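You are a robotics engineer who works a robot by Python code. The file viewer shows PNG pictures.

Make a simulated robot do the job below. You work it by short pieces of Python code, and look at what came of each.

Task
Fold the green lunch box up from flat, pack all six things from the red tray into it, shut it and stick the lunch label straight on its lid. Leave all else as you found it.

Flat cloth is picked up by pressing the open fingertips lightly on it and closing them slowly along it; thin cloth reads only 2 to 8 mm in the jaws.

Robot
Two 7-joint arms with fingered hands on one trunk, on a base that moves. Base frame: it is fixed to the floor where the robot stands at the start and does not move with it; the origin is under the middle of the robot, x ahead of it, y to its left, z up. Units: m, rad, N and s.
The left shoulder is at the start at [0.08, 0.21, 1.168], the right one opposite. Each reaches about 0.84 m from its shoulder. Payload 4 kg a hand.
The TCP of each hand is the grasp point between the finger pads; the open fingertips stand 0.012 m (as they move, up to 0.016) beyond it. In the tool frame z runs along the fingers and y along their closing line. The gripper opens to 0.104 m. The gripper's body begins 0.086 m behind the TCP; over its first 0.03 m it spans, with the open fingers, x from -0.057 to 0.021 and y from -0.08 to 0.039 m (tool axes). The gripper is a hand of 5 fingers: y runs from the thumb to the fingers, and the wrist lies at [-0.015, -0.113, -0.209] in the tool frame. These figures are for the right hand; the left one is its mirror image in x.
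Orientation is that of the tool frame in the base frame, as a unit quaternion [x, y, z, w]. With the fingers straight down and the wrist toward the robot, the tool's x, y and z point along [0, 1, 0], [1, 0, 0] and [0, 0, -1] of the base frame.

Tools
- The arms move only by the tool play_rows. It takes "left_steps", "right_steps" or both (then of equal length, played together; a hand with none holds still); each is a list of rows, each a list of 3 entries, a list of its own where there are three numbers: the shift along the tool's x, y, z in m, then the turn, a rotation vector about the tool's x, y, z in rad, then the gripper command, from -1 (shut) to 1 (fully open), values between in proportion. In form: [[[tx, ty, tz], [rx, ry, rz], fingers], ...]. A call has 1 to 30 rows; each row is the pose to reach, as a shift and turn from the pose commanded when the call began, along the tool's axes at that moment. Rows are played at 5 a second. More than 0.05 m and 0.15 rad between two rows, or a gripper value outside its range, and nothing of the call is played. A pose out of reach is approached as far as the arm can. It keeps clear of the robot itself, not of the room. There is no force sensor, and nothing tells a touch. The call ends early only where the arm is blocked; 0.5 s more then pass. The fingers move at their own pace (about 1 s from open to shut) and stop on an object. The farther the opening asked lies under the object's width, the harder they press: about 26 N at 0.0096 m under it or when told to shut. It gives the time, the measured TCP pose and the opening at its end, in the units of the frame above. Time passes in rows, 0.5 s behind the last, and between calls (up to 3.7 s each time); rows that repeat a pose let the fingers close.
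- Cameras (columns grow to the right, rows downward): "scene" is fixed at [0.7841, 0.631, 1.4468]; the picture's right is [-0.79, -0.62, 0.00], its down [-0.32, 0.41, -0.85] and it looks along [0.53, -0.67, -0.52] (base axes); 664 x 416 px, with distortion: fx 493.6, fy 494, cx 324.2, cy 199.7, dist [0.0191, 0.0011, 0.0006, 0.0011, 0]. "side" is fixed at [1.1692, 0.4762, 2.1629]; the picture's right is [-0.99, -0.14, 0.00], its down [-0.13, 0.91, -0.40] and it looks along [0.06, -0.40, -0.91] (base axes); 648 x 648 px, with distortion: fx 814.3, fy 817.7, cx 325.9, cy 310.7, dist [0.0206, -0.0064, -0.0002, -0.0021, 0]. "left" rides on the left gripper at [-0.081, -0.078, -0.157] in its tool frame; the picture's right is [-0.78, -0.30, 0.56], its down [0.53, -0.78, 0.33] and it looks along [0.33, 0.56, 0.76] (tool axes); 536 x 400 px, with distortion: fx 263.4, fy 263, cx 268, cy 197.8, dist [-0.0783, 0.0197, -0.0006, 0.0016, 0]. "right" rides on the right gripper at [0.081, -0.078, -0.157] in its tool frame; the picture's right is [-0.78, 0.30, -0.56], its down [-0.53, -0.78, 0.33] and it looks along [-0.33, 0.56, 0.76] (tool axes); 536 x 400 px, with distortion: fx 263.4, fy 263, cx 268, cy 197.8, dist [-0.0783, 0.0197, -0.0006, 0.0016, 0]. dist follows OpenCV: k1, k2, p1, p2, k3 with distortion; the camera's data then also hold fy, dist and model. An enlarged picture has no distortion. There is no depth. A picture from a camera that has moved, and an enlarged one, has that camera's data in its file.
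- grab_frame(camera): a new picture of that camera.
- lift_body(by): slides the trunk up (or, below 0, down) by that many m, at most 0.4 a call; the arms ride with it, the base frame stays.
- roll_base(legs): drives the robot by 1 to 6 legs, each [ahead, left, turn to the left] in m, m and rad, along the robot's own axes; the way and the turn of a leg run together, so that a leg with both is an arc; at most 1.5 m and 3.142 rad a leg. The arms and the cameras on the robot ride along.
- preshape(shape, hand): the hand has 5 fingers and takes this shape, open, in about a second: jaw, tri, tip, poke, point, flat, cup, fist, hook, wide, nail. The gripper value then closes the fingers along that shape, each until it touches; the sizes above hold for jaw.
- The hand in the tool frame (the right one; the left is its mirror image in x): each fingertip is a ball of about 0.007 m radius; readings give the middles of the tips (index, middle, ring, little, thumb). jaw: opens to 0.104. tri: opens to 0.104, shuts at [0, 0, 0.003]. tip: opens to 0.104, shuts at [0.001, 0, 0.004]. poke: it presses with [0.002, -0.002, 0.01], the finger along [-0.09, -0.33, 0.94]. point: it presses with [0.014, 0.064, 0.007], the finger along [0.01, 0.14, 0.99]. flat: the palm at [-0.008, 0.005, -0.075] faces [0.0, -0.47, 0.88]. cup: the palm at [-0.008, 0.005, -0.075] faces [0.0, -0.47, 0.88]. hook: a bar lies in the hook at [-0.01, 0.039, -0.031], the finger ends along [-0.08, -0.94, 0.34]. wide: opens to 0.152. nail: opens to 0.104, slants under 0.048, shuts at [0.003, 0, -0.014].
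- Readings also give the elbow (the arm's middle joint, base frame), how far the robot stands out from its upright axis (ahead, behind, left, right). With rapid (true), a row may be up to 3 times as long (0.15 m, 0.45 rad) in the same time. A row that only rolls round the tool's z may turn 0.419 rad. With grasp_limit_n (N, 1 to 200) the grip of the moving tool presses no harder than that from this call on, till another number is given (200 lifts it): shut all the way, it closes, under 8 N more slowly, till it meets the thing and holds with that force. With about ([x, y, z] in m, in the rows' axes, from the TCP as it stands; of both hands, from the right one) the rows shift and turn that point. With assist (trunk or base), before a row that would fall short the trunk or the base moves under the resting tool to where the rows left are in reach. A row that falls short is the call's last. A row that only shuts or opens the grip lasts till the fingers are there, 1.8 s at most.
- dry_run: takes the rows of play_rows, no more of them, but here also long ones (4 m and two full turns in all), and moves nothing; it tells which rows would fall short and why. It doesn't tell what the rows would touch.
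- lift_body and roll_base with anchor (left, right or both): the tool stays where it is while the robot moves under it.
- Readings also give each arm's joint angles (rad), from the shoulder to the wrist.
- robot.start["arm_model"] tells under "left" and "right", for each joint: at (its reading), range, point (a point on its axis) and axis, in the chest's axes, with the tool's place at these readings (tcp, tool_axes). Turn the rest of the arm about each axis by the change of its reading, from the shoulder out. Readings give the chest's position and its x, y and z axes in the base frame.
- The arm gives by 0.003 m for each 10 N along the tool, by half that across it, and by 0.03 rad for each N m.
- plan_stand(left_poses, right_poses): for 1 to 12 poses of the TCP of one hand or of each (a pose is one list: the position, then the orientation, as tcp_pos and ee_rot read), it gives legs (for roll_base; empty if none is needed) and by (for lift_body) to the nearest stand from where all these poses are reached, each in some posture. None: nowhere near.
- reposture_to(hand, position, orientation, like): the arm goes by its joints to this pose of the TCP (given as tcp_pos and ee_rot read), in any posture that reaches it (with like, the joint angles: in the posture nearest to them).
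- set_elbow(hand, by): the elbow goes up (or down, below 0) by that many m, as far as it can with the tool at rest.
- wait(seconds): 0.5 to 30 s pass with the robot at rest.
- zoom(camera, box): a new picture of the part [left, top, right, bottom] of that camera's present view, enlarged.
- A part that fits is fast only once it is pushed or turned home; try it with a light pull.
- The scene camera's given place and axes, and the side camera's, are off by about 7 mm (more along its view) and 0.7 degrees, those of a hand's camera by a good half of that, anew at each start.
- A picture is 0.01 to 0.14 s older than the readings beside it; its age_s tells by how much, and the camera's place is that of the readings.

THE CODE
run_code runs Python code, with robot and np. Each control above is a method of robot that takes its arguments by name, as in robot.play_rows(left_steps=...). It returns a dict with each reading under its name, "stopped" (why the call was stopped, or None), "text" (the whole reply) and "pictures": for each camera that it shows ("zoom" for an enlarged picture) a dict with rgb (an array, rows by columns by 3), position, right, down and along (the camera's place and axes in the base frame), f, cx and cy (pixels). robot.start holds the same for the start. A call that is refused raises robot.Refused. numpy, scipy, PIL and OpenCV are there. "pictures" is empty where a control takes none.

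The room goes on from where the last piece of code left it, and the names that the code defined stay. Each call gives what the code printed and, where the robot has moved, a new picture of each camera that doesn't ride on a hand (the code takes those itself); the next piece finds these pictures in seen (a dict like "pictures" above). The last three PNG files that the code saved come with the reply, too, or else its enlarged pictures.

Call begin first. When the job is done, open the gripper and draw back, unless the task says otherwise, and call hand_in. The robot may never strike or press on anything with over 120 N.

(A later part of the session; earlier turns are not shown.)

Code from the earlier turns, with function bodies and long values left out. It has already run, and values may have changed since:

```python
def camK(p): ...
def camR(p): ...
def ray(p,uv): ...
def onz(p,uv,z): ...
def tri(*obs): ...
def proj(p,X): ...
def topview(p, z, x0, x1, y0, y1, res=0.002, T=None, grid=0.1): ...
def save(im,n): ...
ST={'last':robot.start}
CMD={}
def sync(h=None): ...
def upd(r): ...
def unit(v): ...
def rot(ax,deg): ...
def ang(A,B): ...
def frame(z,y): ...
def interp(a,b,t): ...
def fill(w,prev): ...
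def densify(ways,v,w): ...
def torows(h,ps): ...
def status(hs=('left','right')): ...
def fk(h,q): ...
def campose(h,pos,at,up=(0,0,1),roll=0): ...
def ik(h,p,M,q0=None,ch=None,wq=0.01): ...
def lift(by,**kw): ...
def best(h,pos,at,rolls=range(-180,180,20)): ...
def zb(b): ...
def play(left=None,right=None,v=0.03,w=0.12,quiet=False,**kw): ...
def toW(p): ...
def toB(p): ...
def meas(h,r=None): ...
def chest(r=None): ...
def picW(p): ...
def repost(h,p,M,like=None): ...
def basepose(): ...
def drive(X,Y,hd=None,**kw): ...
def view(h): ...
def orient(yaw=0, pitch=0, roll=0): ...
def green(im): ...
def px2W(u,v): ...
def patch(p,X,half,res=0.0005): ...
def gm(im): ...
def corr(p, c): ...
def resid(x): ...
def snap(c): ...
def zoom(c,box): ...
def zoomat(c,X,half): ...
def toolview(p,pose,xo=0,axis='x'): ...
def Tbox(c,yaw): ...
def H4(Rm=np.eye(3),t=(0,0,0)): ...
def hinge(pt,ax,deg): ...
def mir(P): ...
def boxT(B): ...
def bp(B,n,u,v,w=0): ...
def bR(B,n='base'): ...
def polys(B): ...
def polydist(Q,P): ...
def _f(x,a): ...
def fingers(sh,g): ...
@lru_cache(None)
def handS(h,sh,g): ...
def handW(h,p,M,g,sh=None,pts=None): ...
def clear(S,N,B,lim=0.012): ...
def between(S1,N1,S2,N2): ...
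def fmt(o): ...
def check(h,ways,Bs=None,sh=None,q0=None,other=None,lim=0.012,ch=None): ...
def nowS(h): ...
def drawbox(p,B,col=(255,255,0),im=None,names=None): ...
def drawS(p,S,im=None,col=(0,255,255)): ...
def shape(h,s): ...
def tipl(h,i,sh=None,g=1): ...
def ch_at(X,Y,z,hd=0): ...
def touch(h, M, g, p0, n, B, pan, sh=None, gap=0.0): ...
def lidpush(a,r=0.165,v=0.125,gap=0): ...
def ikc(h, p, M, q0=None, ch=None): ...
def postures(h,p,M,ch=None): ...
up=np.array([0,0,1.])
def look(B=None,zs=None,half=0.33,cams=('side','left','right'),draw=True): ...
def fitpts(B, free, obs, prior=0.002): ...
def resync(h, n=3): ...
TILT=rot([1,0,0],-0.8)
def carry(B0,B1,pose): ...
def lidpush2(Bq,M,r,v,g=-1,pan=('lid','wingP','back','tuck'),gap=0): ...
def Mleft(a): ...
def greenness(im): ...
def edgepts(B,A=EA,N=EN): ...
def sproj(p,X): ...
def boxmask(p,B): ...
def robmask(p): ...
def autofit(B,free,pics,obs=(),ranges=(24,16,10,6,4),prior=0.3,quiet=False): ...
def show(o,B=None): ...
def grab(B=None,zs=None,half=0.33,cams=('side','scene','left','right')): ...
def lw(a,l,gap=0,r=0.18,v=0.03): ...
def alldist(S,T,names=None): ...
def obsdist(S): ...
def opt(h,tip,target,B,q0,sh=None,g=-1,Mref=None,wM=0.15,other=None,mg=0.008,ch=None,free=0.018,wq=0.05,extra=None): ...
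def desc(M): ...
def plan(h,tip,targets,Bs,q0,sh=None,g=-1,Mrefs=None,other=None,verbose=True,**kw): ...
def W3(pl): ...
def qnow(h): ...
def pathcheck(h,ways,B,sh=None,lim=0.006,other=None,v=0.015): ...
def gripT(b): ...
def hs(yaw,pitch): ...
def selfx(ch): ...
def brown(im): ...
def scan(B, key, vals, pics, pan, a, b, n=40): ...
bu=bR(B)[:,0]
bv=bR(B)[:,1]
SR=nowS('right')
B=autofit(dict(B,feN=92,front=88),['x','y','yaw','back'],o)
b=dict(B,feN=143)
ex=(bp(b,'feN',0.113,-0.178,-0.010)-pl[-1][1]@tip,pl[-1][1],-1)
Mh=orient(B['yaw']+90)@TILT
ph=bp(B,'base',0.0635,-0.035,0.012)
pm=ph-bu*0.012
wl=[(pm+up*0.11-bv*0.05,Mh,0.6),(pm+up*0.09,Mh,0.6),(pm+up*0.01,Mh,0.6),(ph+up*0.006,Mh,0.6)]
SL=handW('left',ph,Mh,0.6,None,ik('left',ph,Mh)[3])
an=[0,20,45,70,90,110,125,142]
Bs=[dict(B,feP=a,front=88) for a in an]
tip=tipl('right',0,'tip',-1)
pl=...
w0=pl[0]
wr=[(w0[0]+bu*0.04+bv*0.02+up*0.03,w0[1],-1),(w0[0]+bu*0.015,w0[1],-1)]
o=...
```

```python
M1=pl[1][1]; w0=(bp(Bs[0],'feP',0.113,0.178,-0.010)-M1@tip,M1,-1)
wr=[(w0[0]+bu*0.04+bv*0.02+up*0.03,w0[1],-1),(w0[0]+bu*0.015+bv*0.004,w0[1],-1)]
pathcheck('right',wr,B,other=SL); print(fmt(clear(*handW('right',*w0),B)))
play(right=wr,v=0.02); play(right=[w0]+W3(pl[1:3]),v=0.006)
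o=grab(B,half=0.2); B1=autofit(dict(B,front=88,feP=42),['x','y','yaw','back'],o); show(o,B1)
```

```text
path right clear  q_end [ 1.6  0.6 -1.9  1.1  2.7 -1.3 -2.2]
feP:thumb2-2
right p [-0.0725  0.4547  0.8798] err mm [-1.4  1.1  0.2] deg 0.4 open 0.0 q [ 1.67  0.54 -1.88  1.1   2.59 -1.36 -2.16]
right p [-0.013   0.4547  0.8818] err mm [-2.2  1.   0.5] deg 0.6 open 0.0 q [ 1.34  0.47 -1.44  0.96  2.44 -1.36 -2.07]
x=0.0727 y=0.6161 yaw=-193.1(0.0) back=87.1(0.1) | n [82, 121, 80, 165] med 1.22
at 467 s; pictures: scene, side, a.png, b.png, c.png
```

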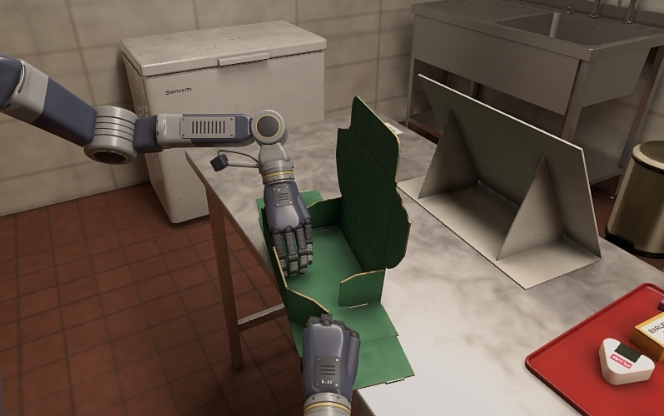

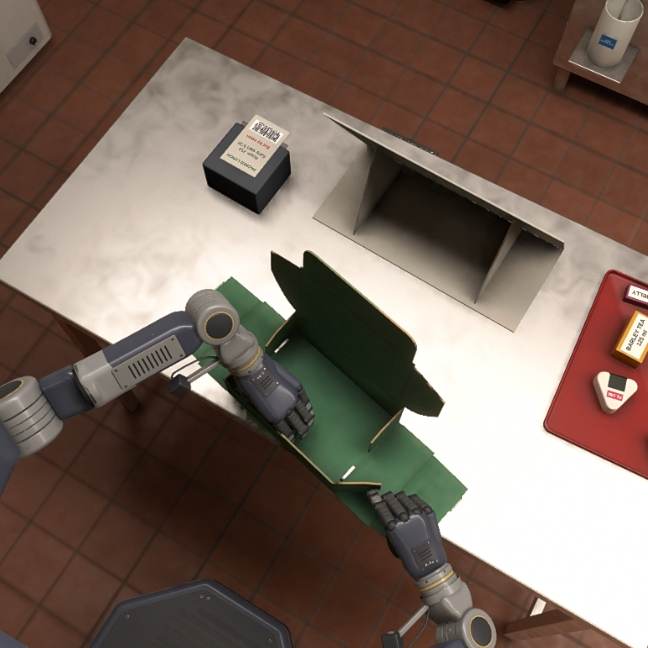

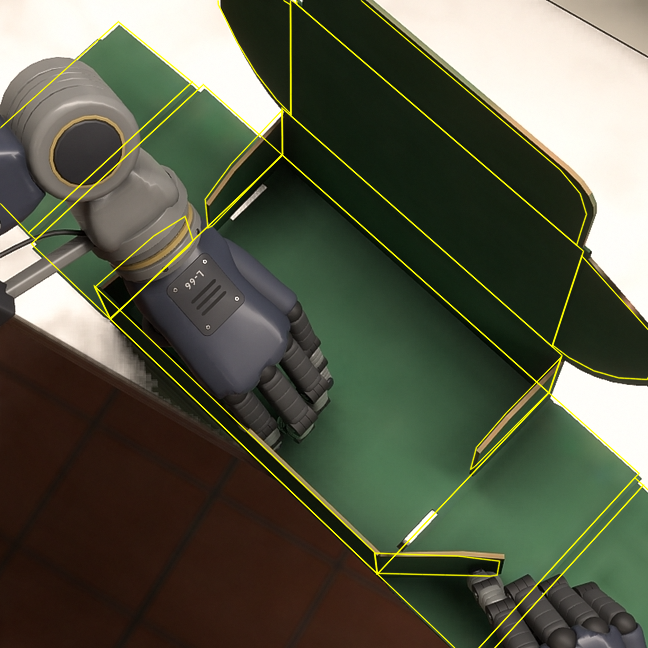

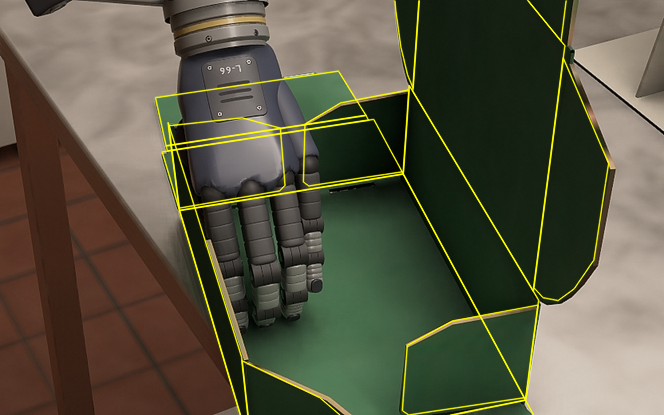

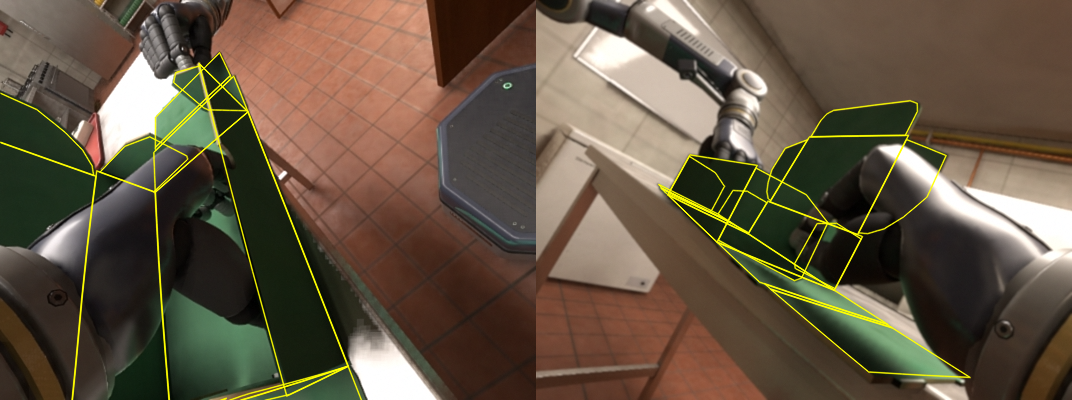

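```python
play(right=W3(pl[3:])+[pl[-1][:3]],v=0.007)
play(right=W3(pl[-2:2:-1]),v=0.012); play(right=[(CMD['right'][0]+bv*0.04+up*0.005,None)])
o=grab(B,half=0.2); B=autofit(dict(B,feP=92,front=88),['x','y','yaw','back'],o)
scan(B,'feP',np.arange(60,120,0.5),o,'feP',(0.149,0.125),(0.146,0.169)); show(o,B); save(o['side']['rgb'],'a.png')
```

```text
right p [0.0158 0.5377 0.8832] err mm [-2.   1.3  0.5] deg 0.2 open 0.0 q [ 1.25  0.39 -1.48  1.17  2.3  -1.   -2.  ]
right p [0.0078 0.4682 0.8826] err mm [-2.1  0.1  0.4] deg 0.3 open 0.0 q [ 1.24  0.46 -1.37  0.97  2.41 -1.28 -2.06]
right p [-0.0016  0.4292  0.8867] err mm [-2.5  0.1 -0.5] deg 0.3 open 0.0 q [ 1.31  0.5  -1.38  0.95  2.42 -1.36 -2.03]
x=0.0725 y=0.6153 yaw=-193.2(0.0) back=87.1(0.1) | n [63, 115, 80, 191] med 1.2
feP [('side', 93.5, 0.99), ('scene', 95.0, 1.0), ('left', 89.7, 0.64), ('right', 69.0, 0.19)]
at 475 s; pictures: scene, side, b.png, c.png, a.png
```

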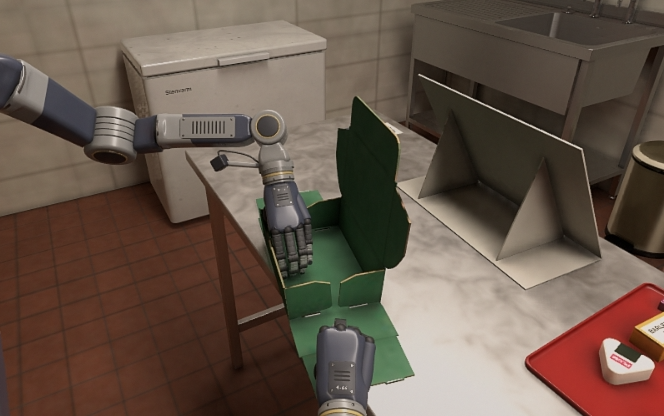

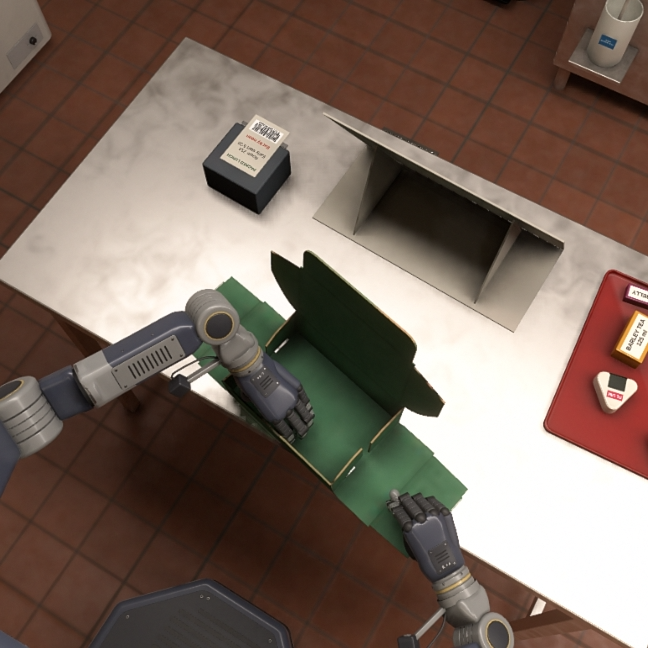

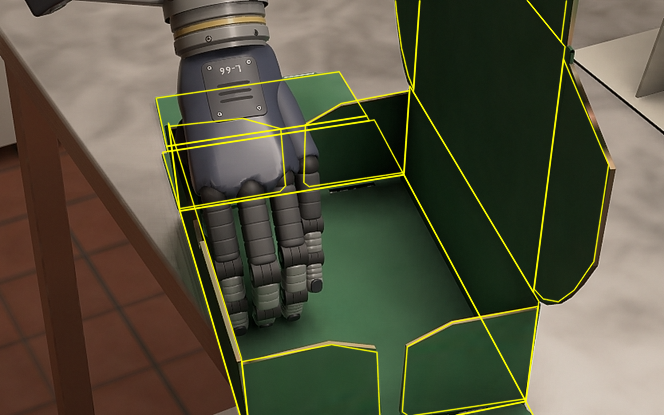

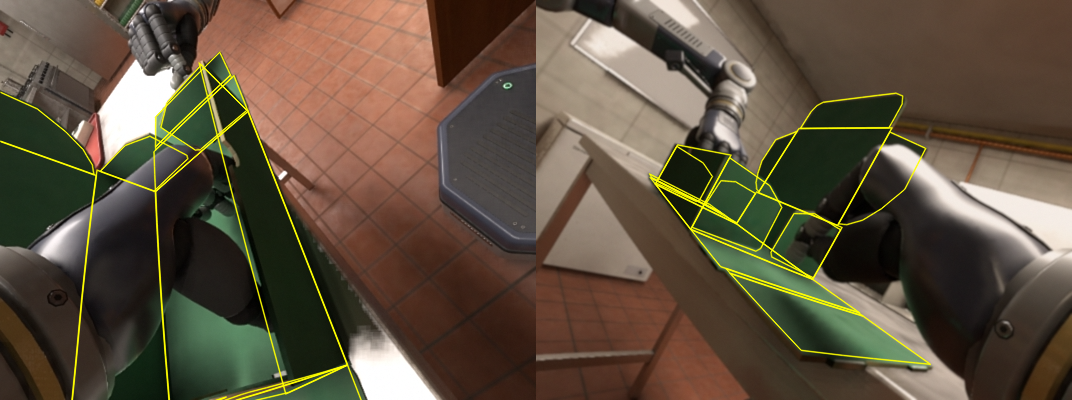

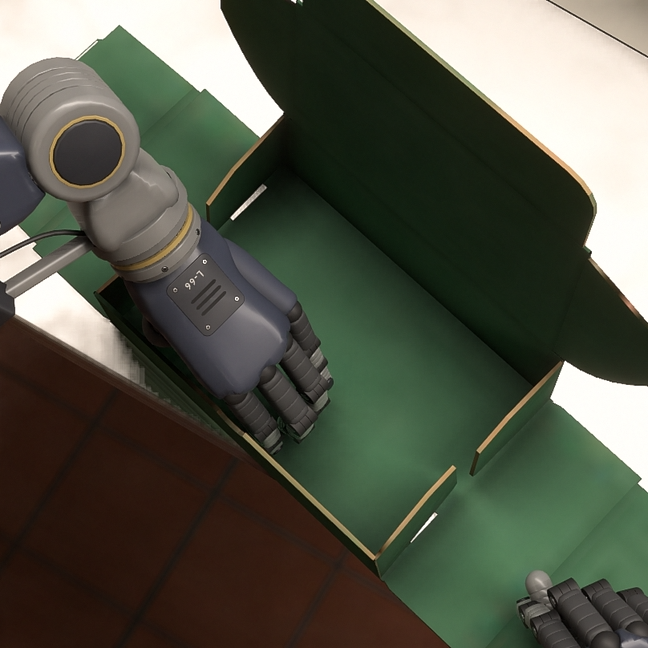

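```python
B.update(feP=94); bu=bR(B)[:,0]; bv=bR(B)[:,1]
ph=bp(B,'base',0.02,-0.055,0.012)
print(fmt(clear(*handW('left',ph,Mh,0.3),B,0.02)))
play(left=[(CMD['left'][0]+up*0.018-bu*0.004,None,0.6),(None,None,0.3),(None,None,0.3),(ph+up*0.008,Mh,0.3)],right=[(CMD['right'][0]+up*0.03+bv*0.03,None),(bp(B,'base',0.17,0.25,0.06),None)],v=0.015)
play(left=[(ph-up*0.007,Mh)],v=0.005)
shape('right','flat'); resync('right')
o=grab(B,half=0.2); B=autofit(B,['x','y','yaw','back'],o); r_=scan(B,'front',np.arange(70,115,0.5),o,'front',(0.1515,-0.11),(0.1515,0.11)); show(o,B)
SL=nowS('left')
sts=[(0,0,0),(12,5,4),(30,12,10),(50,14,12),(70,14,12),(88,14,12)]
Bs=[dict(B,outP=a,strP=b,innP=c) for a,b,c in sts]; tip=tipl('right',0,'flat')
refs=[orient(20,np.interp(a,[0,90],[35,22]),0) for a,_,_ in sts]
pl=plan('right',tip,[bp(b,'innP',0.05,0.24,-0.010) for b in Bs],Bs,qnow('right'),'flat',1,refs,other=SL,extra=selfx(chest()),free=0.04)
```

```text
base:thumb2+2 feN:thumb1+11 outN:thumb2+18 table:thumb2+4
STOPPED: None ['right hand out of reach, approached as far as the arm can: row 12 (row 12: joint 1, 5 at its end (1 is at the shoulder); short by 0.013 m and 0.0 rad)']
left p [0.0228 0.6636 0.8754] err mm [0. 0. 0.] deg 0.0 open 0.0694 q [ 0.37  0.89 -1.07  1.05  1.38 -1.41 -1.35]
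right p [-0.1256  0.4096  0.9123] err mm [0. 0. 0.] deg 0.0 open 0.0 q [ 1.87  0.85 -2.2   1.34  2.85 -1.28 -2.26]
left p [0.0627 0.6692 0.8648] err mm [-2.8 -4.1  7.8] deg 0.3 open 0.0667 q [ 0.24  0.98 -1.    0.75  1.44 -1.4  -1.51]
x=0.0861 y=0.6153 yaw=-194.7(0.1) back=89.7(0.1) | n [44, 71, 68, 190] med 1.76
front [('side', 79.3, 0.62), ('scene', 78.1, 0.65), ('left', 78.6, 0.59), ('right', 86.0, 0.61)]
0 z[-0.23  0.95 -0.22] y[0.96 0.26 0.13] q [ 1.4  0.6 -1.8  0.7  2.5 -1.5 -1. ] c0.03 innP:index1-1 table:middle2-2 ('middle2', 'middle1', 222)
1 z[-0.43  0.73 -0.53] y[ 0.88  0.47 -0.06] q [ 1.4  1.  -2.   1.1  2.4 -1.2 -0.8] c0.02 innP:index1-1 table:middle2-0 ('index2', 'middle0', 219)
2 z[-0.04  0.38 -0.92] y[0.6  0.75 0.28] q [ 1.4  1.2 -2.   1.4  2.4 -0.9 -1.4] c0.01 innP:index2+1 ('middle2', 'middle0', 196)
3 z[ 0.05  0.28 -0.96] y[0.66 0.71 0.25] q [ 1.4  1.4 -2.1  1.7  2.4 -0.5 -1.3] c0.00 innP:index2+1 ('middle2', 'middle0', 173)
4 z[ 0.13  0.3  -0.94] y[0.69 0.65 0.31] q [ 1.4  1.3 -2.1  1.8  2.2 -0.3 -1.1] c0.00 innP:index2+1 ('middle2', 'middle0', 145)
5 z[ 0.21  0.36 -0.91] y[0.7 0.6 0.4] q [ 1.4  1.2 -2.1  1.8  2.  -0.2 -0.9] c0.00 innP:index2+1 ('middle2', 'middle0', 114)
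at 483 s; pictures: scene, side, a.png, b.png, c.png
```

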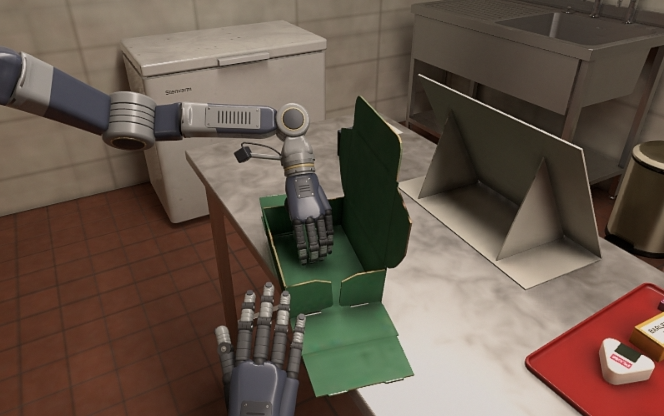

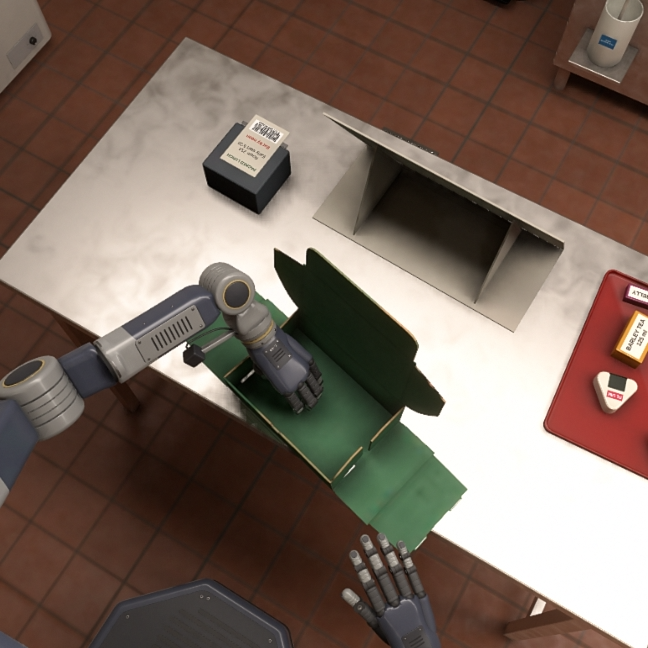

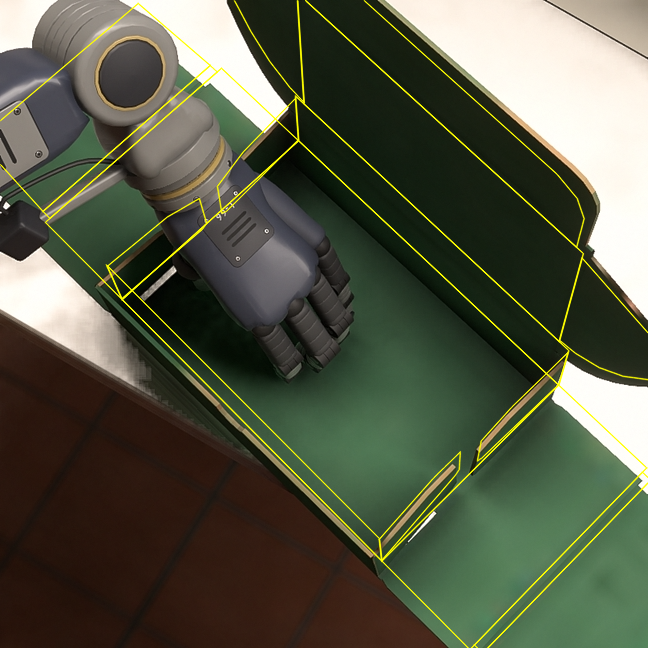

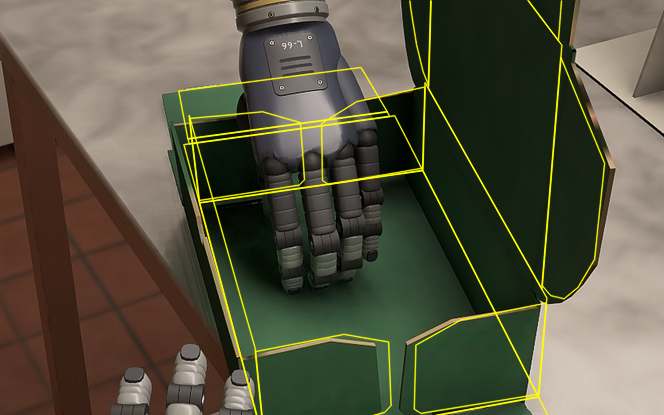

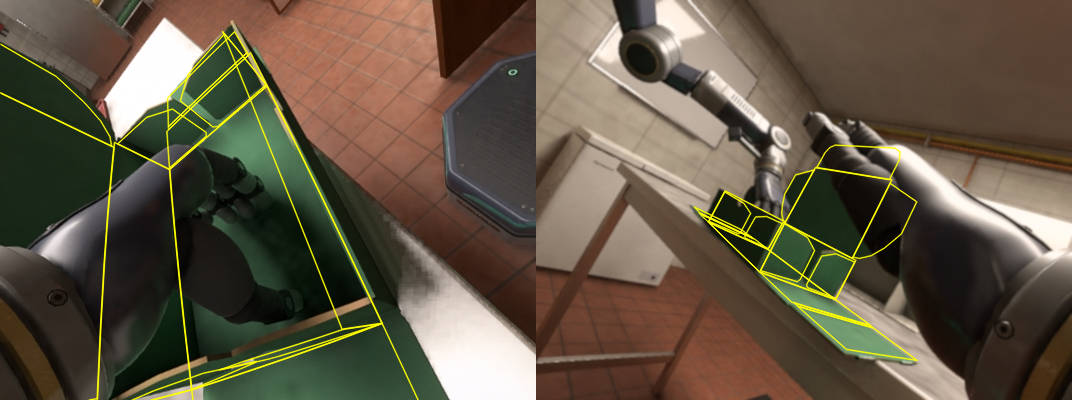

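```python
B.update(x=0.074,y=0.6155,yaw=-193.3,back=88,front=82)
o=grab(B,half=0.31); B=autofit(B,['x','y','yaw','back','front'],o,ranges=(10,8,6,4,4)); r_=scan(B,'front',np.arange(70,115,0.5),o,'front',(0.1515,-0.11),(0.1515,0.11)); show(o,B)
```

```text
x=0.0758 y=0.6149 yaw=-194.2(0.0) back=87.1(0.1) front=90.2(0.4) | n [84, 118, 79, 193] med 0.74
front [('side', 86.7, 0.63), ('scene', 83.3, 0.63), ('left', 86.2, 0.6), ('right', 86.7, 0.64)]
at 483 s; pictures: a.png, b.png, c.png
```

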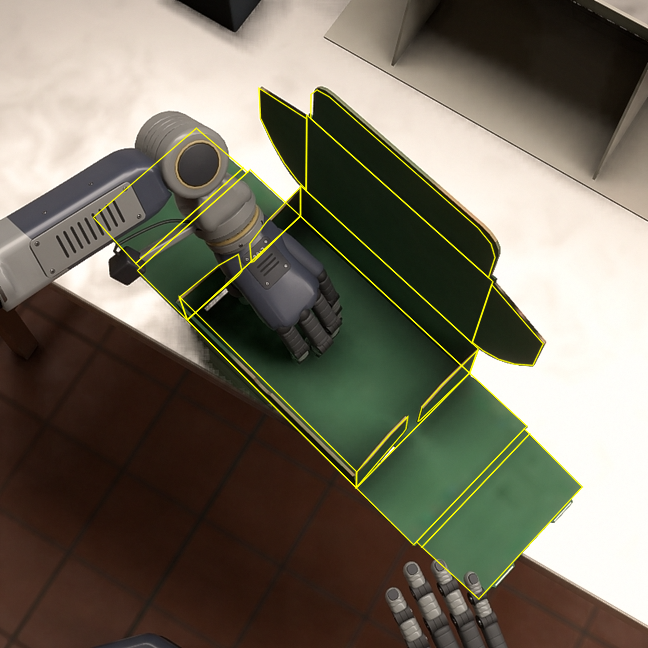

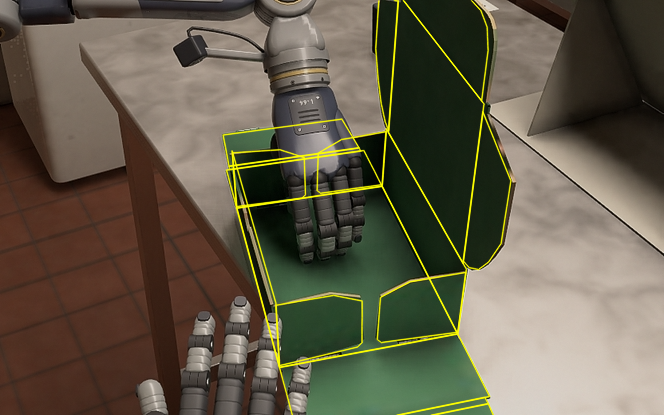

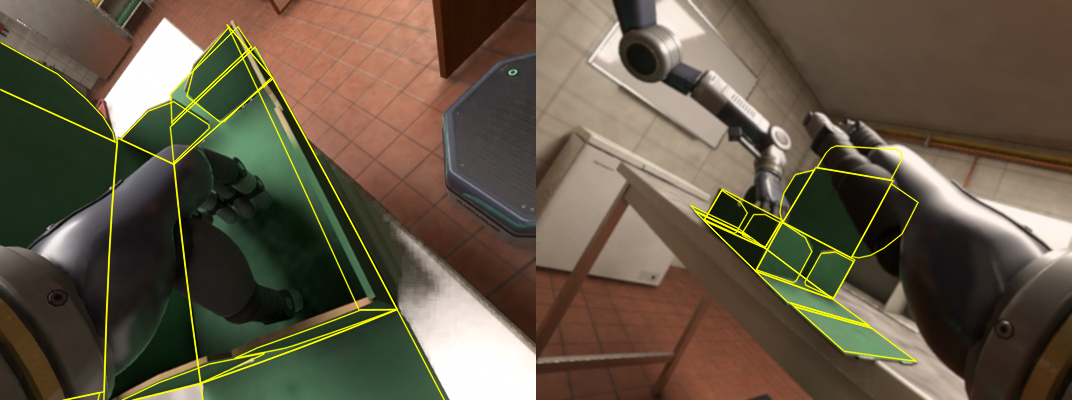

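```python
B['front']=86.5; bu=bR(B)[:,0]; bv=bR(B)[:,1]; SL=nowS('left')
Bs=[dict(B,outP=a,strP=b,innP=c) for a,b,c in sts]
refs=[orient(np.interp(a,[0,90],[25,35]),np.interp(a,[0,90],[35,20]),0) for a,_,_ in sts]
tip=tipl('right',1,'flat')
pl=plan('right',tip,[bp(b,'innP',0.052,0.245,-0.010) for b in Bs],Bs,np.array([1.0,-0.5,-0.2,1.5,1.0,-1.4,-1.8]),'flat',1,refs,other=SL,extra=selfx(chest()),free=0.04,wM=0.3)
c,C=chest()
for w in pl: print((c+fk('right',w[3])[2]@C.T)[[3,5]].round(2).tolist())
```

```text
0 z[ 0.54  0.36 -0.76] y[0.64 0.41 0.65] q [ 0.2 -0.2  0.6  1.2  1.5 -1.3 -2. ] c0.00 innP:middle1-1 ('index2', 'middle1', 232)
1 z[ 0.49  0.35 -0.8 ] y[0.64 0.48 0.6 ] q [ 0.1 -0.2  0.7  1.4  1.4 -1.4 -1.9] c0.00 innP:index2-1 ('index2', 'middle0', 227)
2 z[ 0.48  0.29 -0.83] y[0.59 0.59 0.55] q [ 0.1 -0.2  0.7  1.6  1.4 -1.4 -1.7] c0.00 innP:index2-1 ('middle2', 'middle0', 209)
3 z[ 0.38  0.31 -0.87] y[0.6  0.64 0.49] q [ 0.  -0.1  0.7  1.8  1.2 -1.5 -1.5] c0.00 innP:index2-1 ('middle2', 'middle0', 183)
4 z[ 0.28  0.31 -0.91] y[0.65 0.64 0.42] q [-0.  -0.1  0.6  1.9  1.1 -1.5 -1.2] c0.00 innP:index2-1 ('middle2', 'middle0', 154)
5 z[ 0.23  0.27 -0.94] y[0.7  0.62 0.35] q [-0.1 -0.1  0.4  2.   0.9 -1.4 -1. ] c0.00 innP:index2-1 ('middle2', 'index0', 122)
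[[-0.46, 0.43, 0.97], [-0.28, 0.23, 0.85]]
[[-0.47, 0.43, 0.97], [-0.26, 0.22, 0.9]]
[[-0.47, 0.42, 0.97], [-0.25, 0.22, 0.96]]
[[-0.46, 0.42, 0.97], [-0.22, 0.24, 1.01]]
[[-0.46, 0.42, 0.96], [-0.2, 0.28, 1.05]]
[[-0.46, 0.41, 0.97], [-0.2, 0.33, 1.08]]
at 483 s; pictures: none, as the robot has not moved
```

```python
play(right=[((-0.10,0.30,0.98),orient(35,30),1)],v=0.02)
r=upd(robot.set_elbow(hand='right',by=-0.25)); status(['right']); print(toW(r['right_elbow']))
```

```text
STOPPED: None ['right hand out of reach, approached as far as the arm can: row 1 (row 1: joint 1, 5 at its end (1 is at the shoulder); short by 0.015 m and 0.087 rad)']
left p [0.0659 0.6716 0.8634] err mm [ 0.4 -1.8  6.4] deg 0.5 open 0.0659 q [ 0.24  0.99 -1.    0.75  1.44 -1.4  -1.52]
right p [-0.1234  0.4071  0.9155] err mm [0. 0. 0.] deg 0.0 open 0.0 q [ 1.87  0.86 -2.19  1.35  2.85 -1.26 -2.24]
right p [-0.1229  0.4067  0.9144] err mm [ 0.5 -0.4 -1.1] deg 0.0 open 0.0 q [ 1.86  0.86 -2.19  1.35  2.85 -1.26 -2.24]
[-0.4849  0.1883  1.074 ]
at 484 s; pictures: scene, side
```

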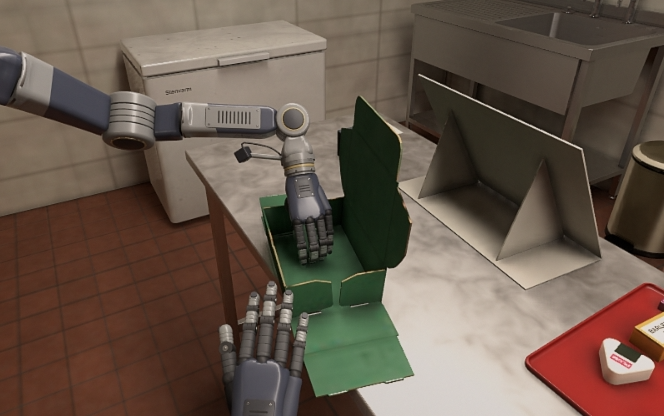

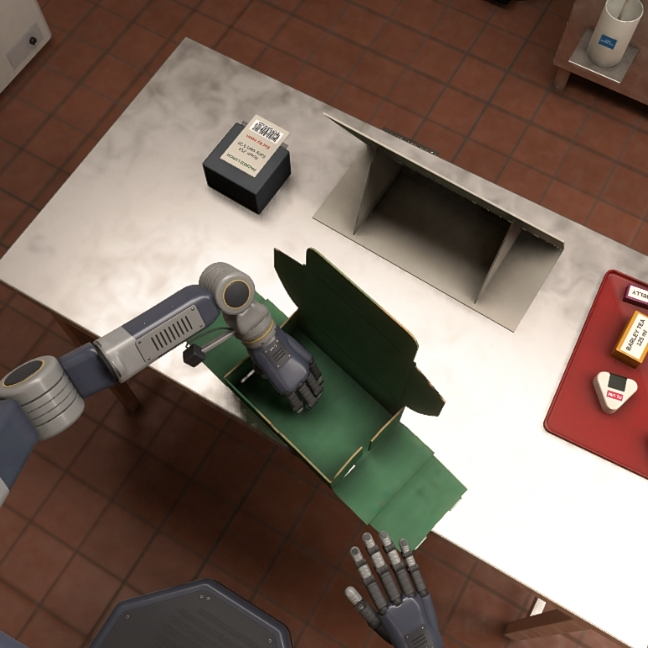

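```python
def fkW(h,q):
    c,C=chest(); a,M,pts,_=fk(h,q); U,_,Vt=np.linalg.svd(C@M); return c+C@a,U@Vt,c+pts@C.T
tp,tM=np.array([-0.10,0.33,1.0]),orient(45,0)
qt=ik('right',tp,tM,np.array([1.4,0.8,-1.5,1.8,1.6,-1.0,-1.0]))[0]; print(qt)
q0=qnow('right'); ways=[]
for t in np.linspace(0,1,7)[1:]:
    p,M,pts=fkW('right',q0+(qt-q0)*t); ways.append((p,M,1)); print(p,pts[3],fmt(clear(*handW('right',p,M,1,None,pts),B,0.03)))
play(right=ways,v=0.02,w=0.1)
if ST['ok']:
    r=upd(robot.set_elbow(hand='right',by=-0.25)); status(['right']); print(toW(r['right_elbow']))
```

```text
[ 1.6398  1.0955 -1.474   1.99    1.4759 -1.2741 -0.517 ]
[-0.1376  0.4155  0.93  ] [-0.4807  0.1795  1.0812] 
[-0.1472  0.4142  0.9389] [-0.4744  0.1715  1.089 ] 
[-0.1491  0.4023  0.9452] [-0.4672  0.1639  1.097 ] 
[-0.1414  0.3819  0.9542] [-0.4592  0.1568  1.1051] 
[-0.1243  0.3565  0.9711] [-0.4505  0.1501  1.1133] 
[-0.1   0.33  1.  ] [-0.4411  0.1441  1.1216] 
STOPPED: None ["right hand out of reach, approached as far as the arm can: row 18 (row 18: the arm would meet the robot's body; short by 0.015 m and 0.087 rad)"]
left p [0.0661 0.6716 0.8634] err mm [ 0.6 -1.7  6.4] deg 0.4 open 0.0659 q [ 0.23  0.99 -1.    0.74  1.44 -1.4  -1.53]
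right p [-0.1076  0.3373  0.9882] err mm [0. 0. 0.] deg 0.0 open 0.0 q [ 1.52  1.82 -2.05  1.96  2.32 -0.54 -0.97]
at 488 s; pictures: scene, side
```

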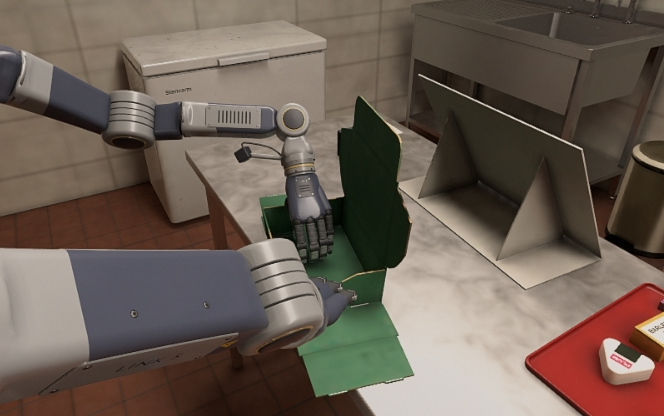

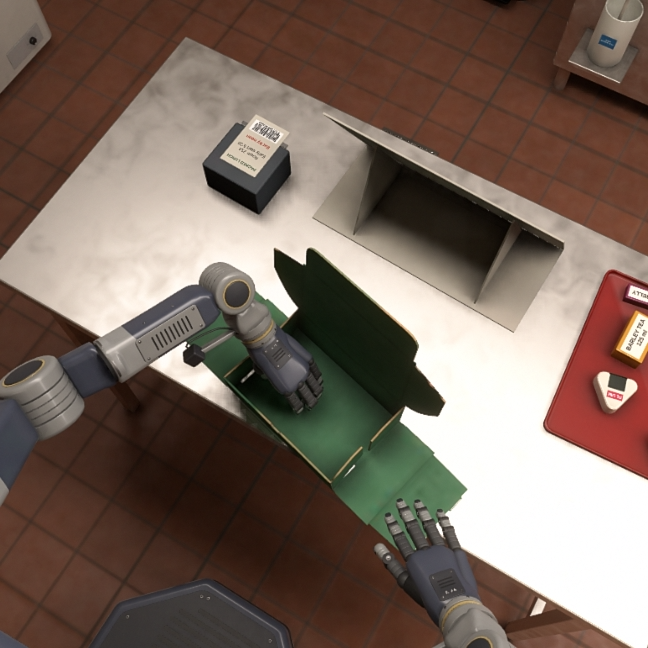

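```python
print(toW(ST['last']['right_elbow']))
for i in range(2):
    r=upd(robot.set_elbow(hand='right',by=-0.25)); status(['right']); print(toW(r['right_elbow']), [l for l in r['text'].split('\n') if 'elbow' in l])
```

```text
[-0.4029  0.1204  1.3462]
right p [-0.1082  0.3381  0.9889] err mm [-0.6  0.8  0.7] deg 0.0 open 0.0 q [ 1.67  0.99 -1.46  1.96  1.49 -1.35 -0.63]
[-0.4457  0.1653  1.0943] ['left_elbow: [1.6153, 0.1883, 1.091]', 'right_elbow: [1.0365, 0.7284, 1.0943]']
right p [-0.1082  0.3387  0.989 ] err mm [-0.6  1.4  0.8] deg 0.2 open 0.0 q [ 1.08  0.4  -0.5   1.96  0.99 -2.   -0.85]
[-0.3609  0.316   0.9823] ['left_elbow: [1.6128, 0.1888, 1.0876]', 'right_elbow: [1.1428, 0.592, 0.9823]']
at 492 s; pictures: scene, side
```

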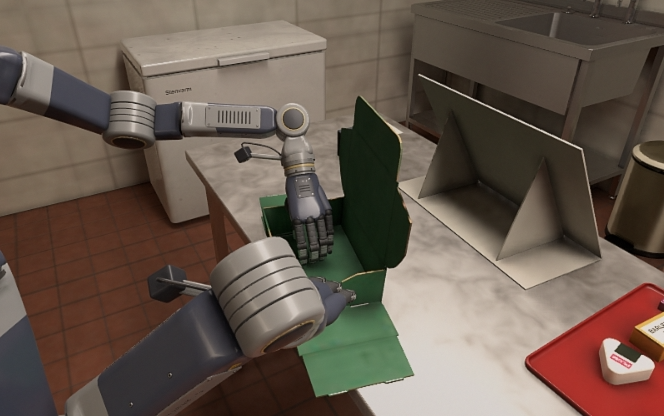

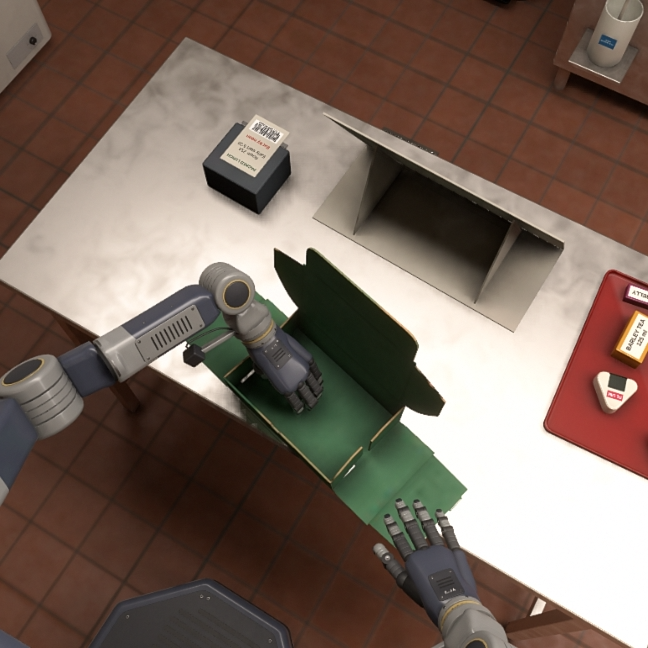

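```python
def dry(h,ways):
    ps=[];prev=CMD[h]
    for w in ways: prev=fill(w,prev); ps.append(prev)
    r=robot.dry_run(**{h+'_steps':torows(h,ps)})
    print('DRY',[l for l in r['text'].split('\n') if not any(l.startswith(k) for k in ('time_s','left_','right_','trunk travel','robot x','stands','chest'))]); return r
resync('right')
w0=pl[0]; back_=-unit(np.r_[w0[1][:2,1],0])
wr=[(w0[0]+back_*0.06+up*0.11,w0[1],1),(w0[0]+back_*0.06-up*0.012,w0[1],1),(w0[0]-up*0.012,w0[1],1)]
pathcheck('right',wr,B,other=SL); dry('right',wr+W3(pl));
```

```text
path right clear  q_end [ 1.3 -0.1 -0.3  1.1  1.3 -1.5 -2.1]
DRY ['every row is in reach', 'right fingertips at the last pose, as now bent (base frame): [[1.207, 0.204, 0.978], [1.189, 0.184, 0.978], [1.165, 0.186, 0.979], [1.136, 0.202, 0.983], [1.219, 0.255, 0.99]]']
at 494 s; pictures: scene, side
```

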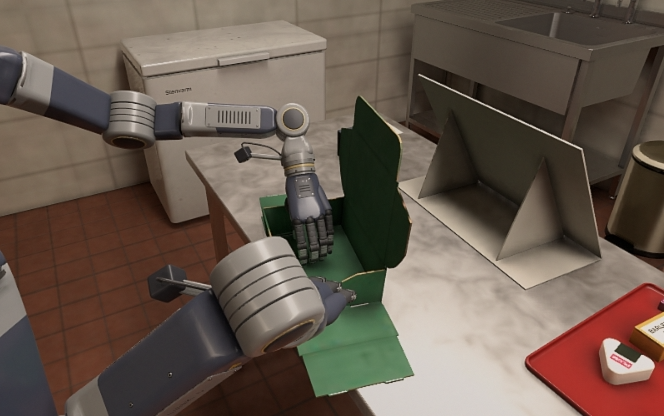

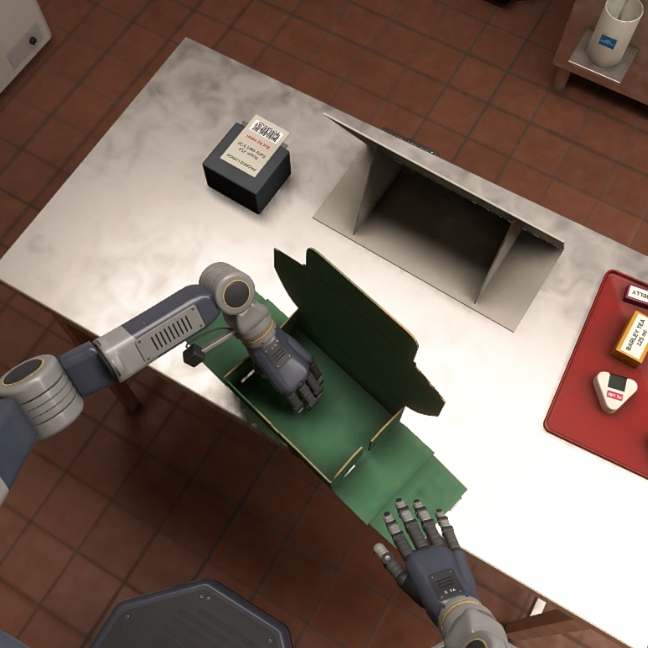

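```python
if play(right=wr,v=0.02):
    play(right=W3(pl[:4]),v=0.008); status(['left'])
    o=grab(B,half=0.28); B1=autofit(Bs[3],['x','y','yaw','outP','strP','innP'],o,ranges=(16,10,6,4)); show(o,B1)
```

```text
right p [-0.0993  0.3604  0.7478] err mm [-1.1 -2.6  0.5] deg 0.2 open 0.0 q [ 1.29 -0.1  -0.26  1.15  1.34 -1.48 -2.07]
right p [-0.0866  0.3861  0.8875] err mm [-1.6 -2.3  1.5] deg 0.4 open 0.0 q [ 1.14 -0.11 -0.34  1.77  1.13 -1.6  -1.54]
left p [0.0662 0.6717 0.8634] err mm [ 0.7 -1.7  6.4] deg 0.6 open 0.0667 q [ 0.24  0.99 -1.01  0.75  1.45 -1.4  -1.52]
x=0.0758 y=0.6129 yaw=-194.0(0.0) outP=57.2(0.5) strP=-43.5(4.6) innP=60.1(4.3) | n [83, 140, 86, 180] med 0.84
at 503 s; pictures: scene, side, a.png, b.png, c.png
```

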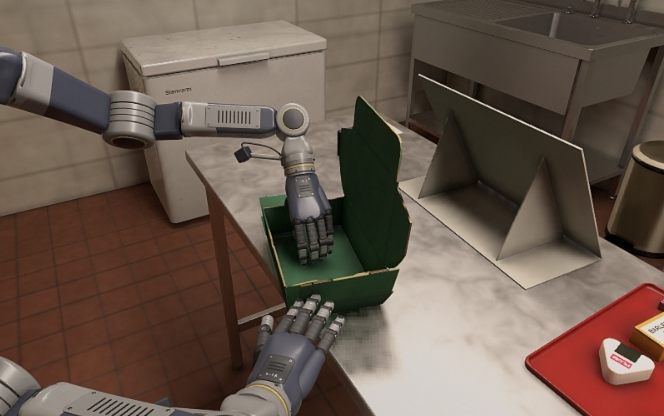

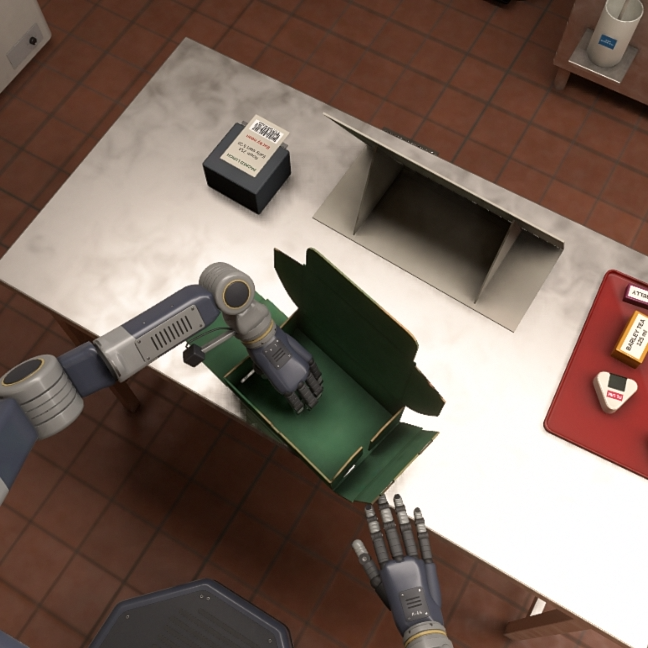

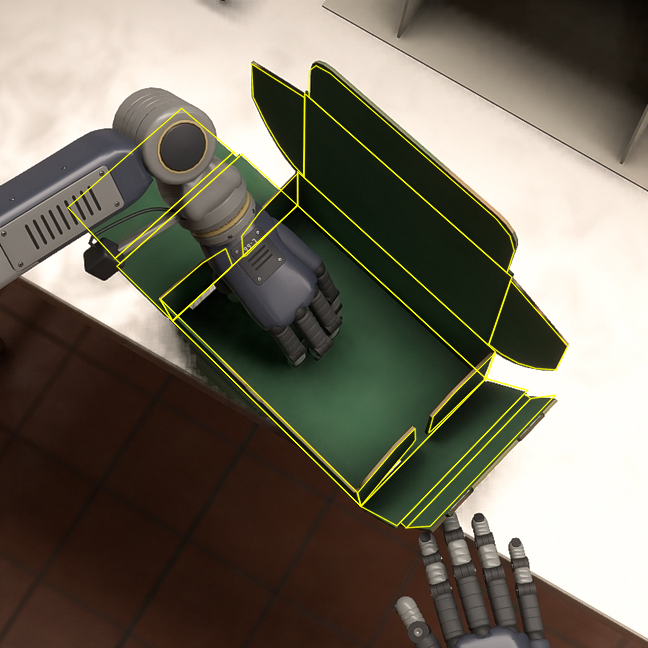

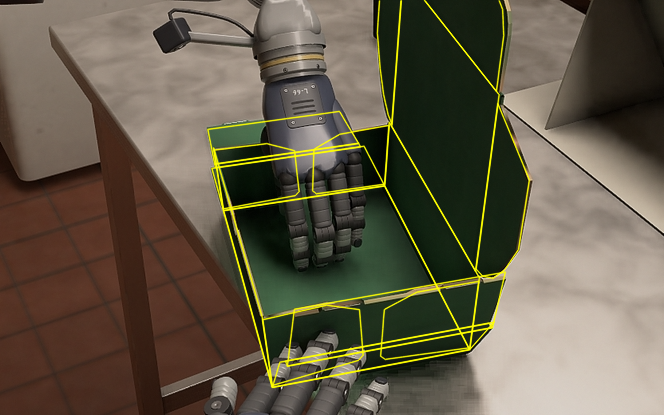

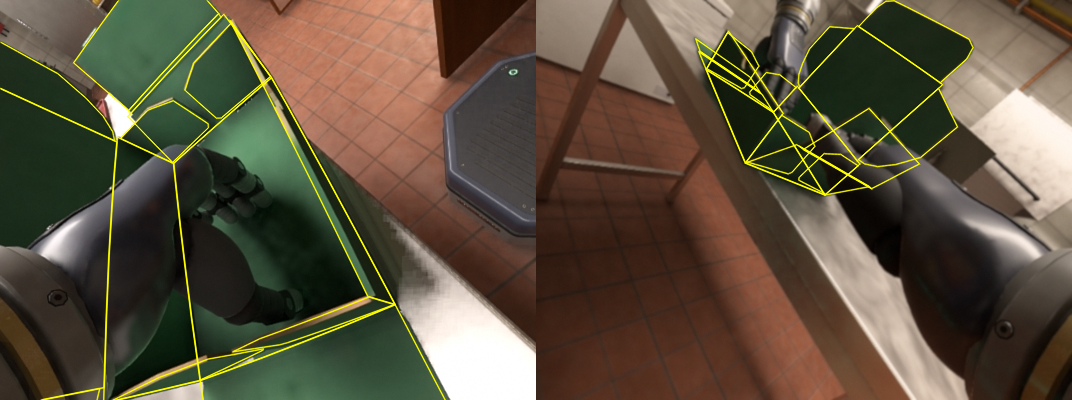

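```python
play(right=W3(pl[4:]),v=0.008); status(['left'])
o=grab(B,half=0.28); B1=autofit(dict(B,outP=88,strP=9,innP=9),['x','y','yaw','outP','innP'],o,ranges=(16,10,6,4)); show(o,B1)
z=zoomat('right',bp(B,'base',0.08,0.12,0.07),0.1); z2=zoomat('left',bp(B,'base',0.0,0.12,0.07),0.12); save(np.hstack([z['rgb'],z2['rgb']]),'b.png')
```

```text
right p [-0.0793  0.463   0.9256] err mm [ 0.4 -3.1  2.5] deg 0.4 open 0.0 q [ 1.07 -0.16 -0.6   2.02  0.85 -1.5  -1.1 ]
left p [0.0662 0.6717 0.8634] err mm [ 0.7 -1.7  6.4] deg 0.6 open 0.0667 q [ 0.24  0.99 -1.01  0.74  1.45 -1.4  -1.52]
x=0.0752 y=0.6125 yaw=-194.0(0.0) outP=89.2(1.4) innP=20.4(1.7) | n [75, 167, 47, 160] med 0.92
at 506 s; pictures: scene, side, a.png, c.png, b.png
```

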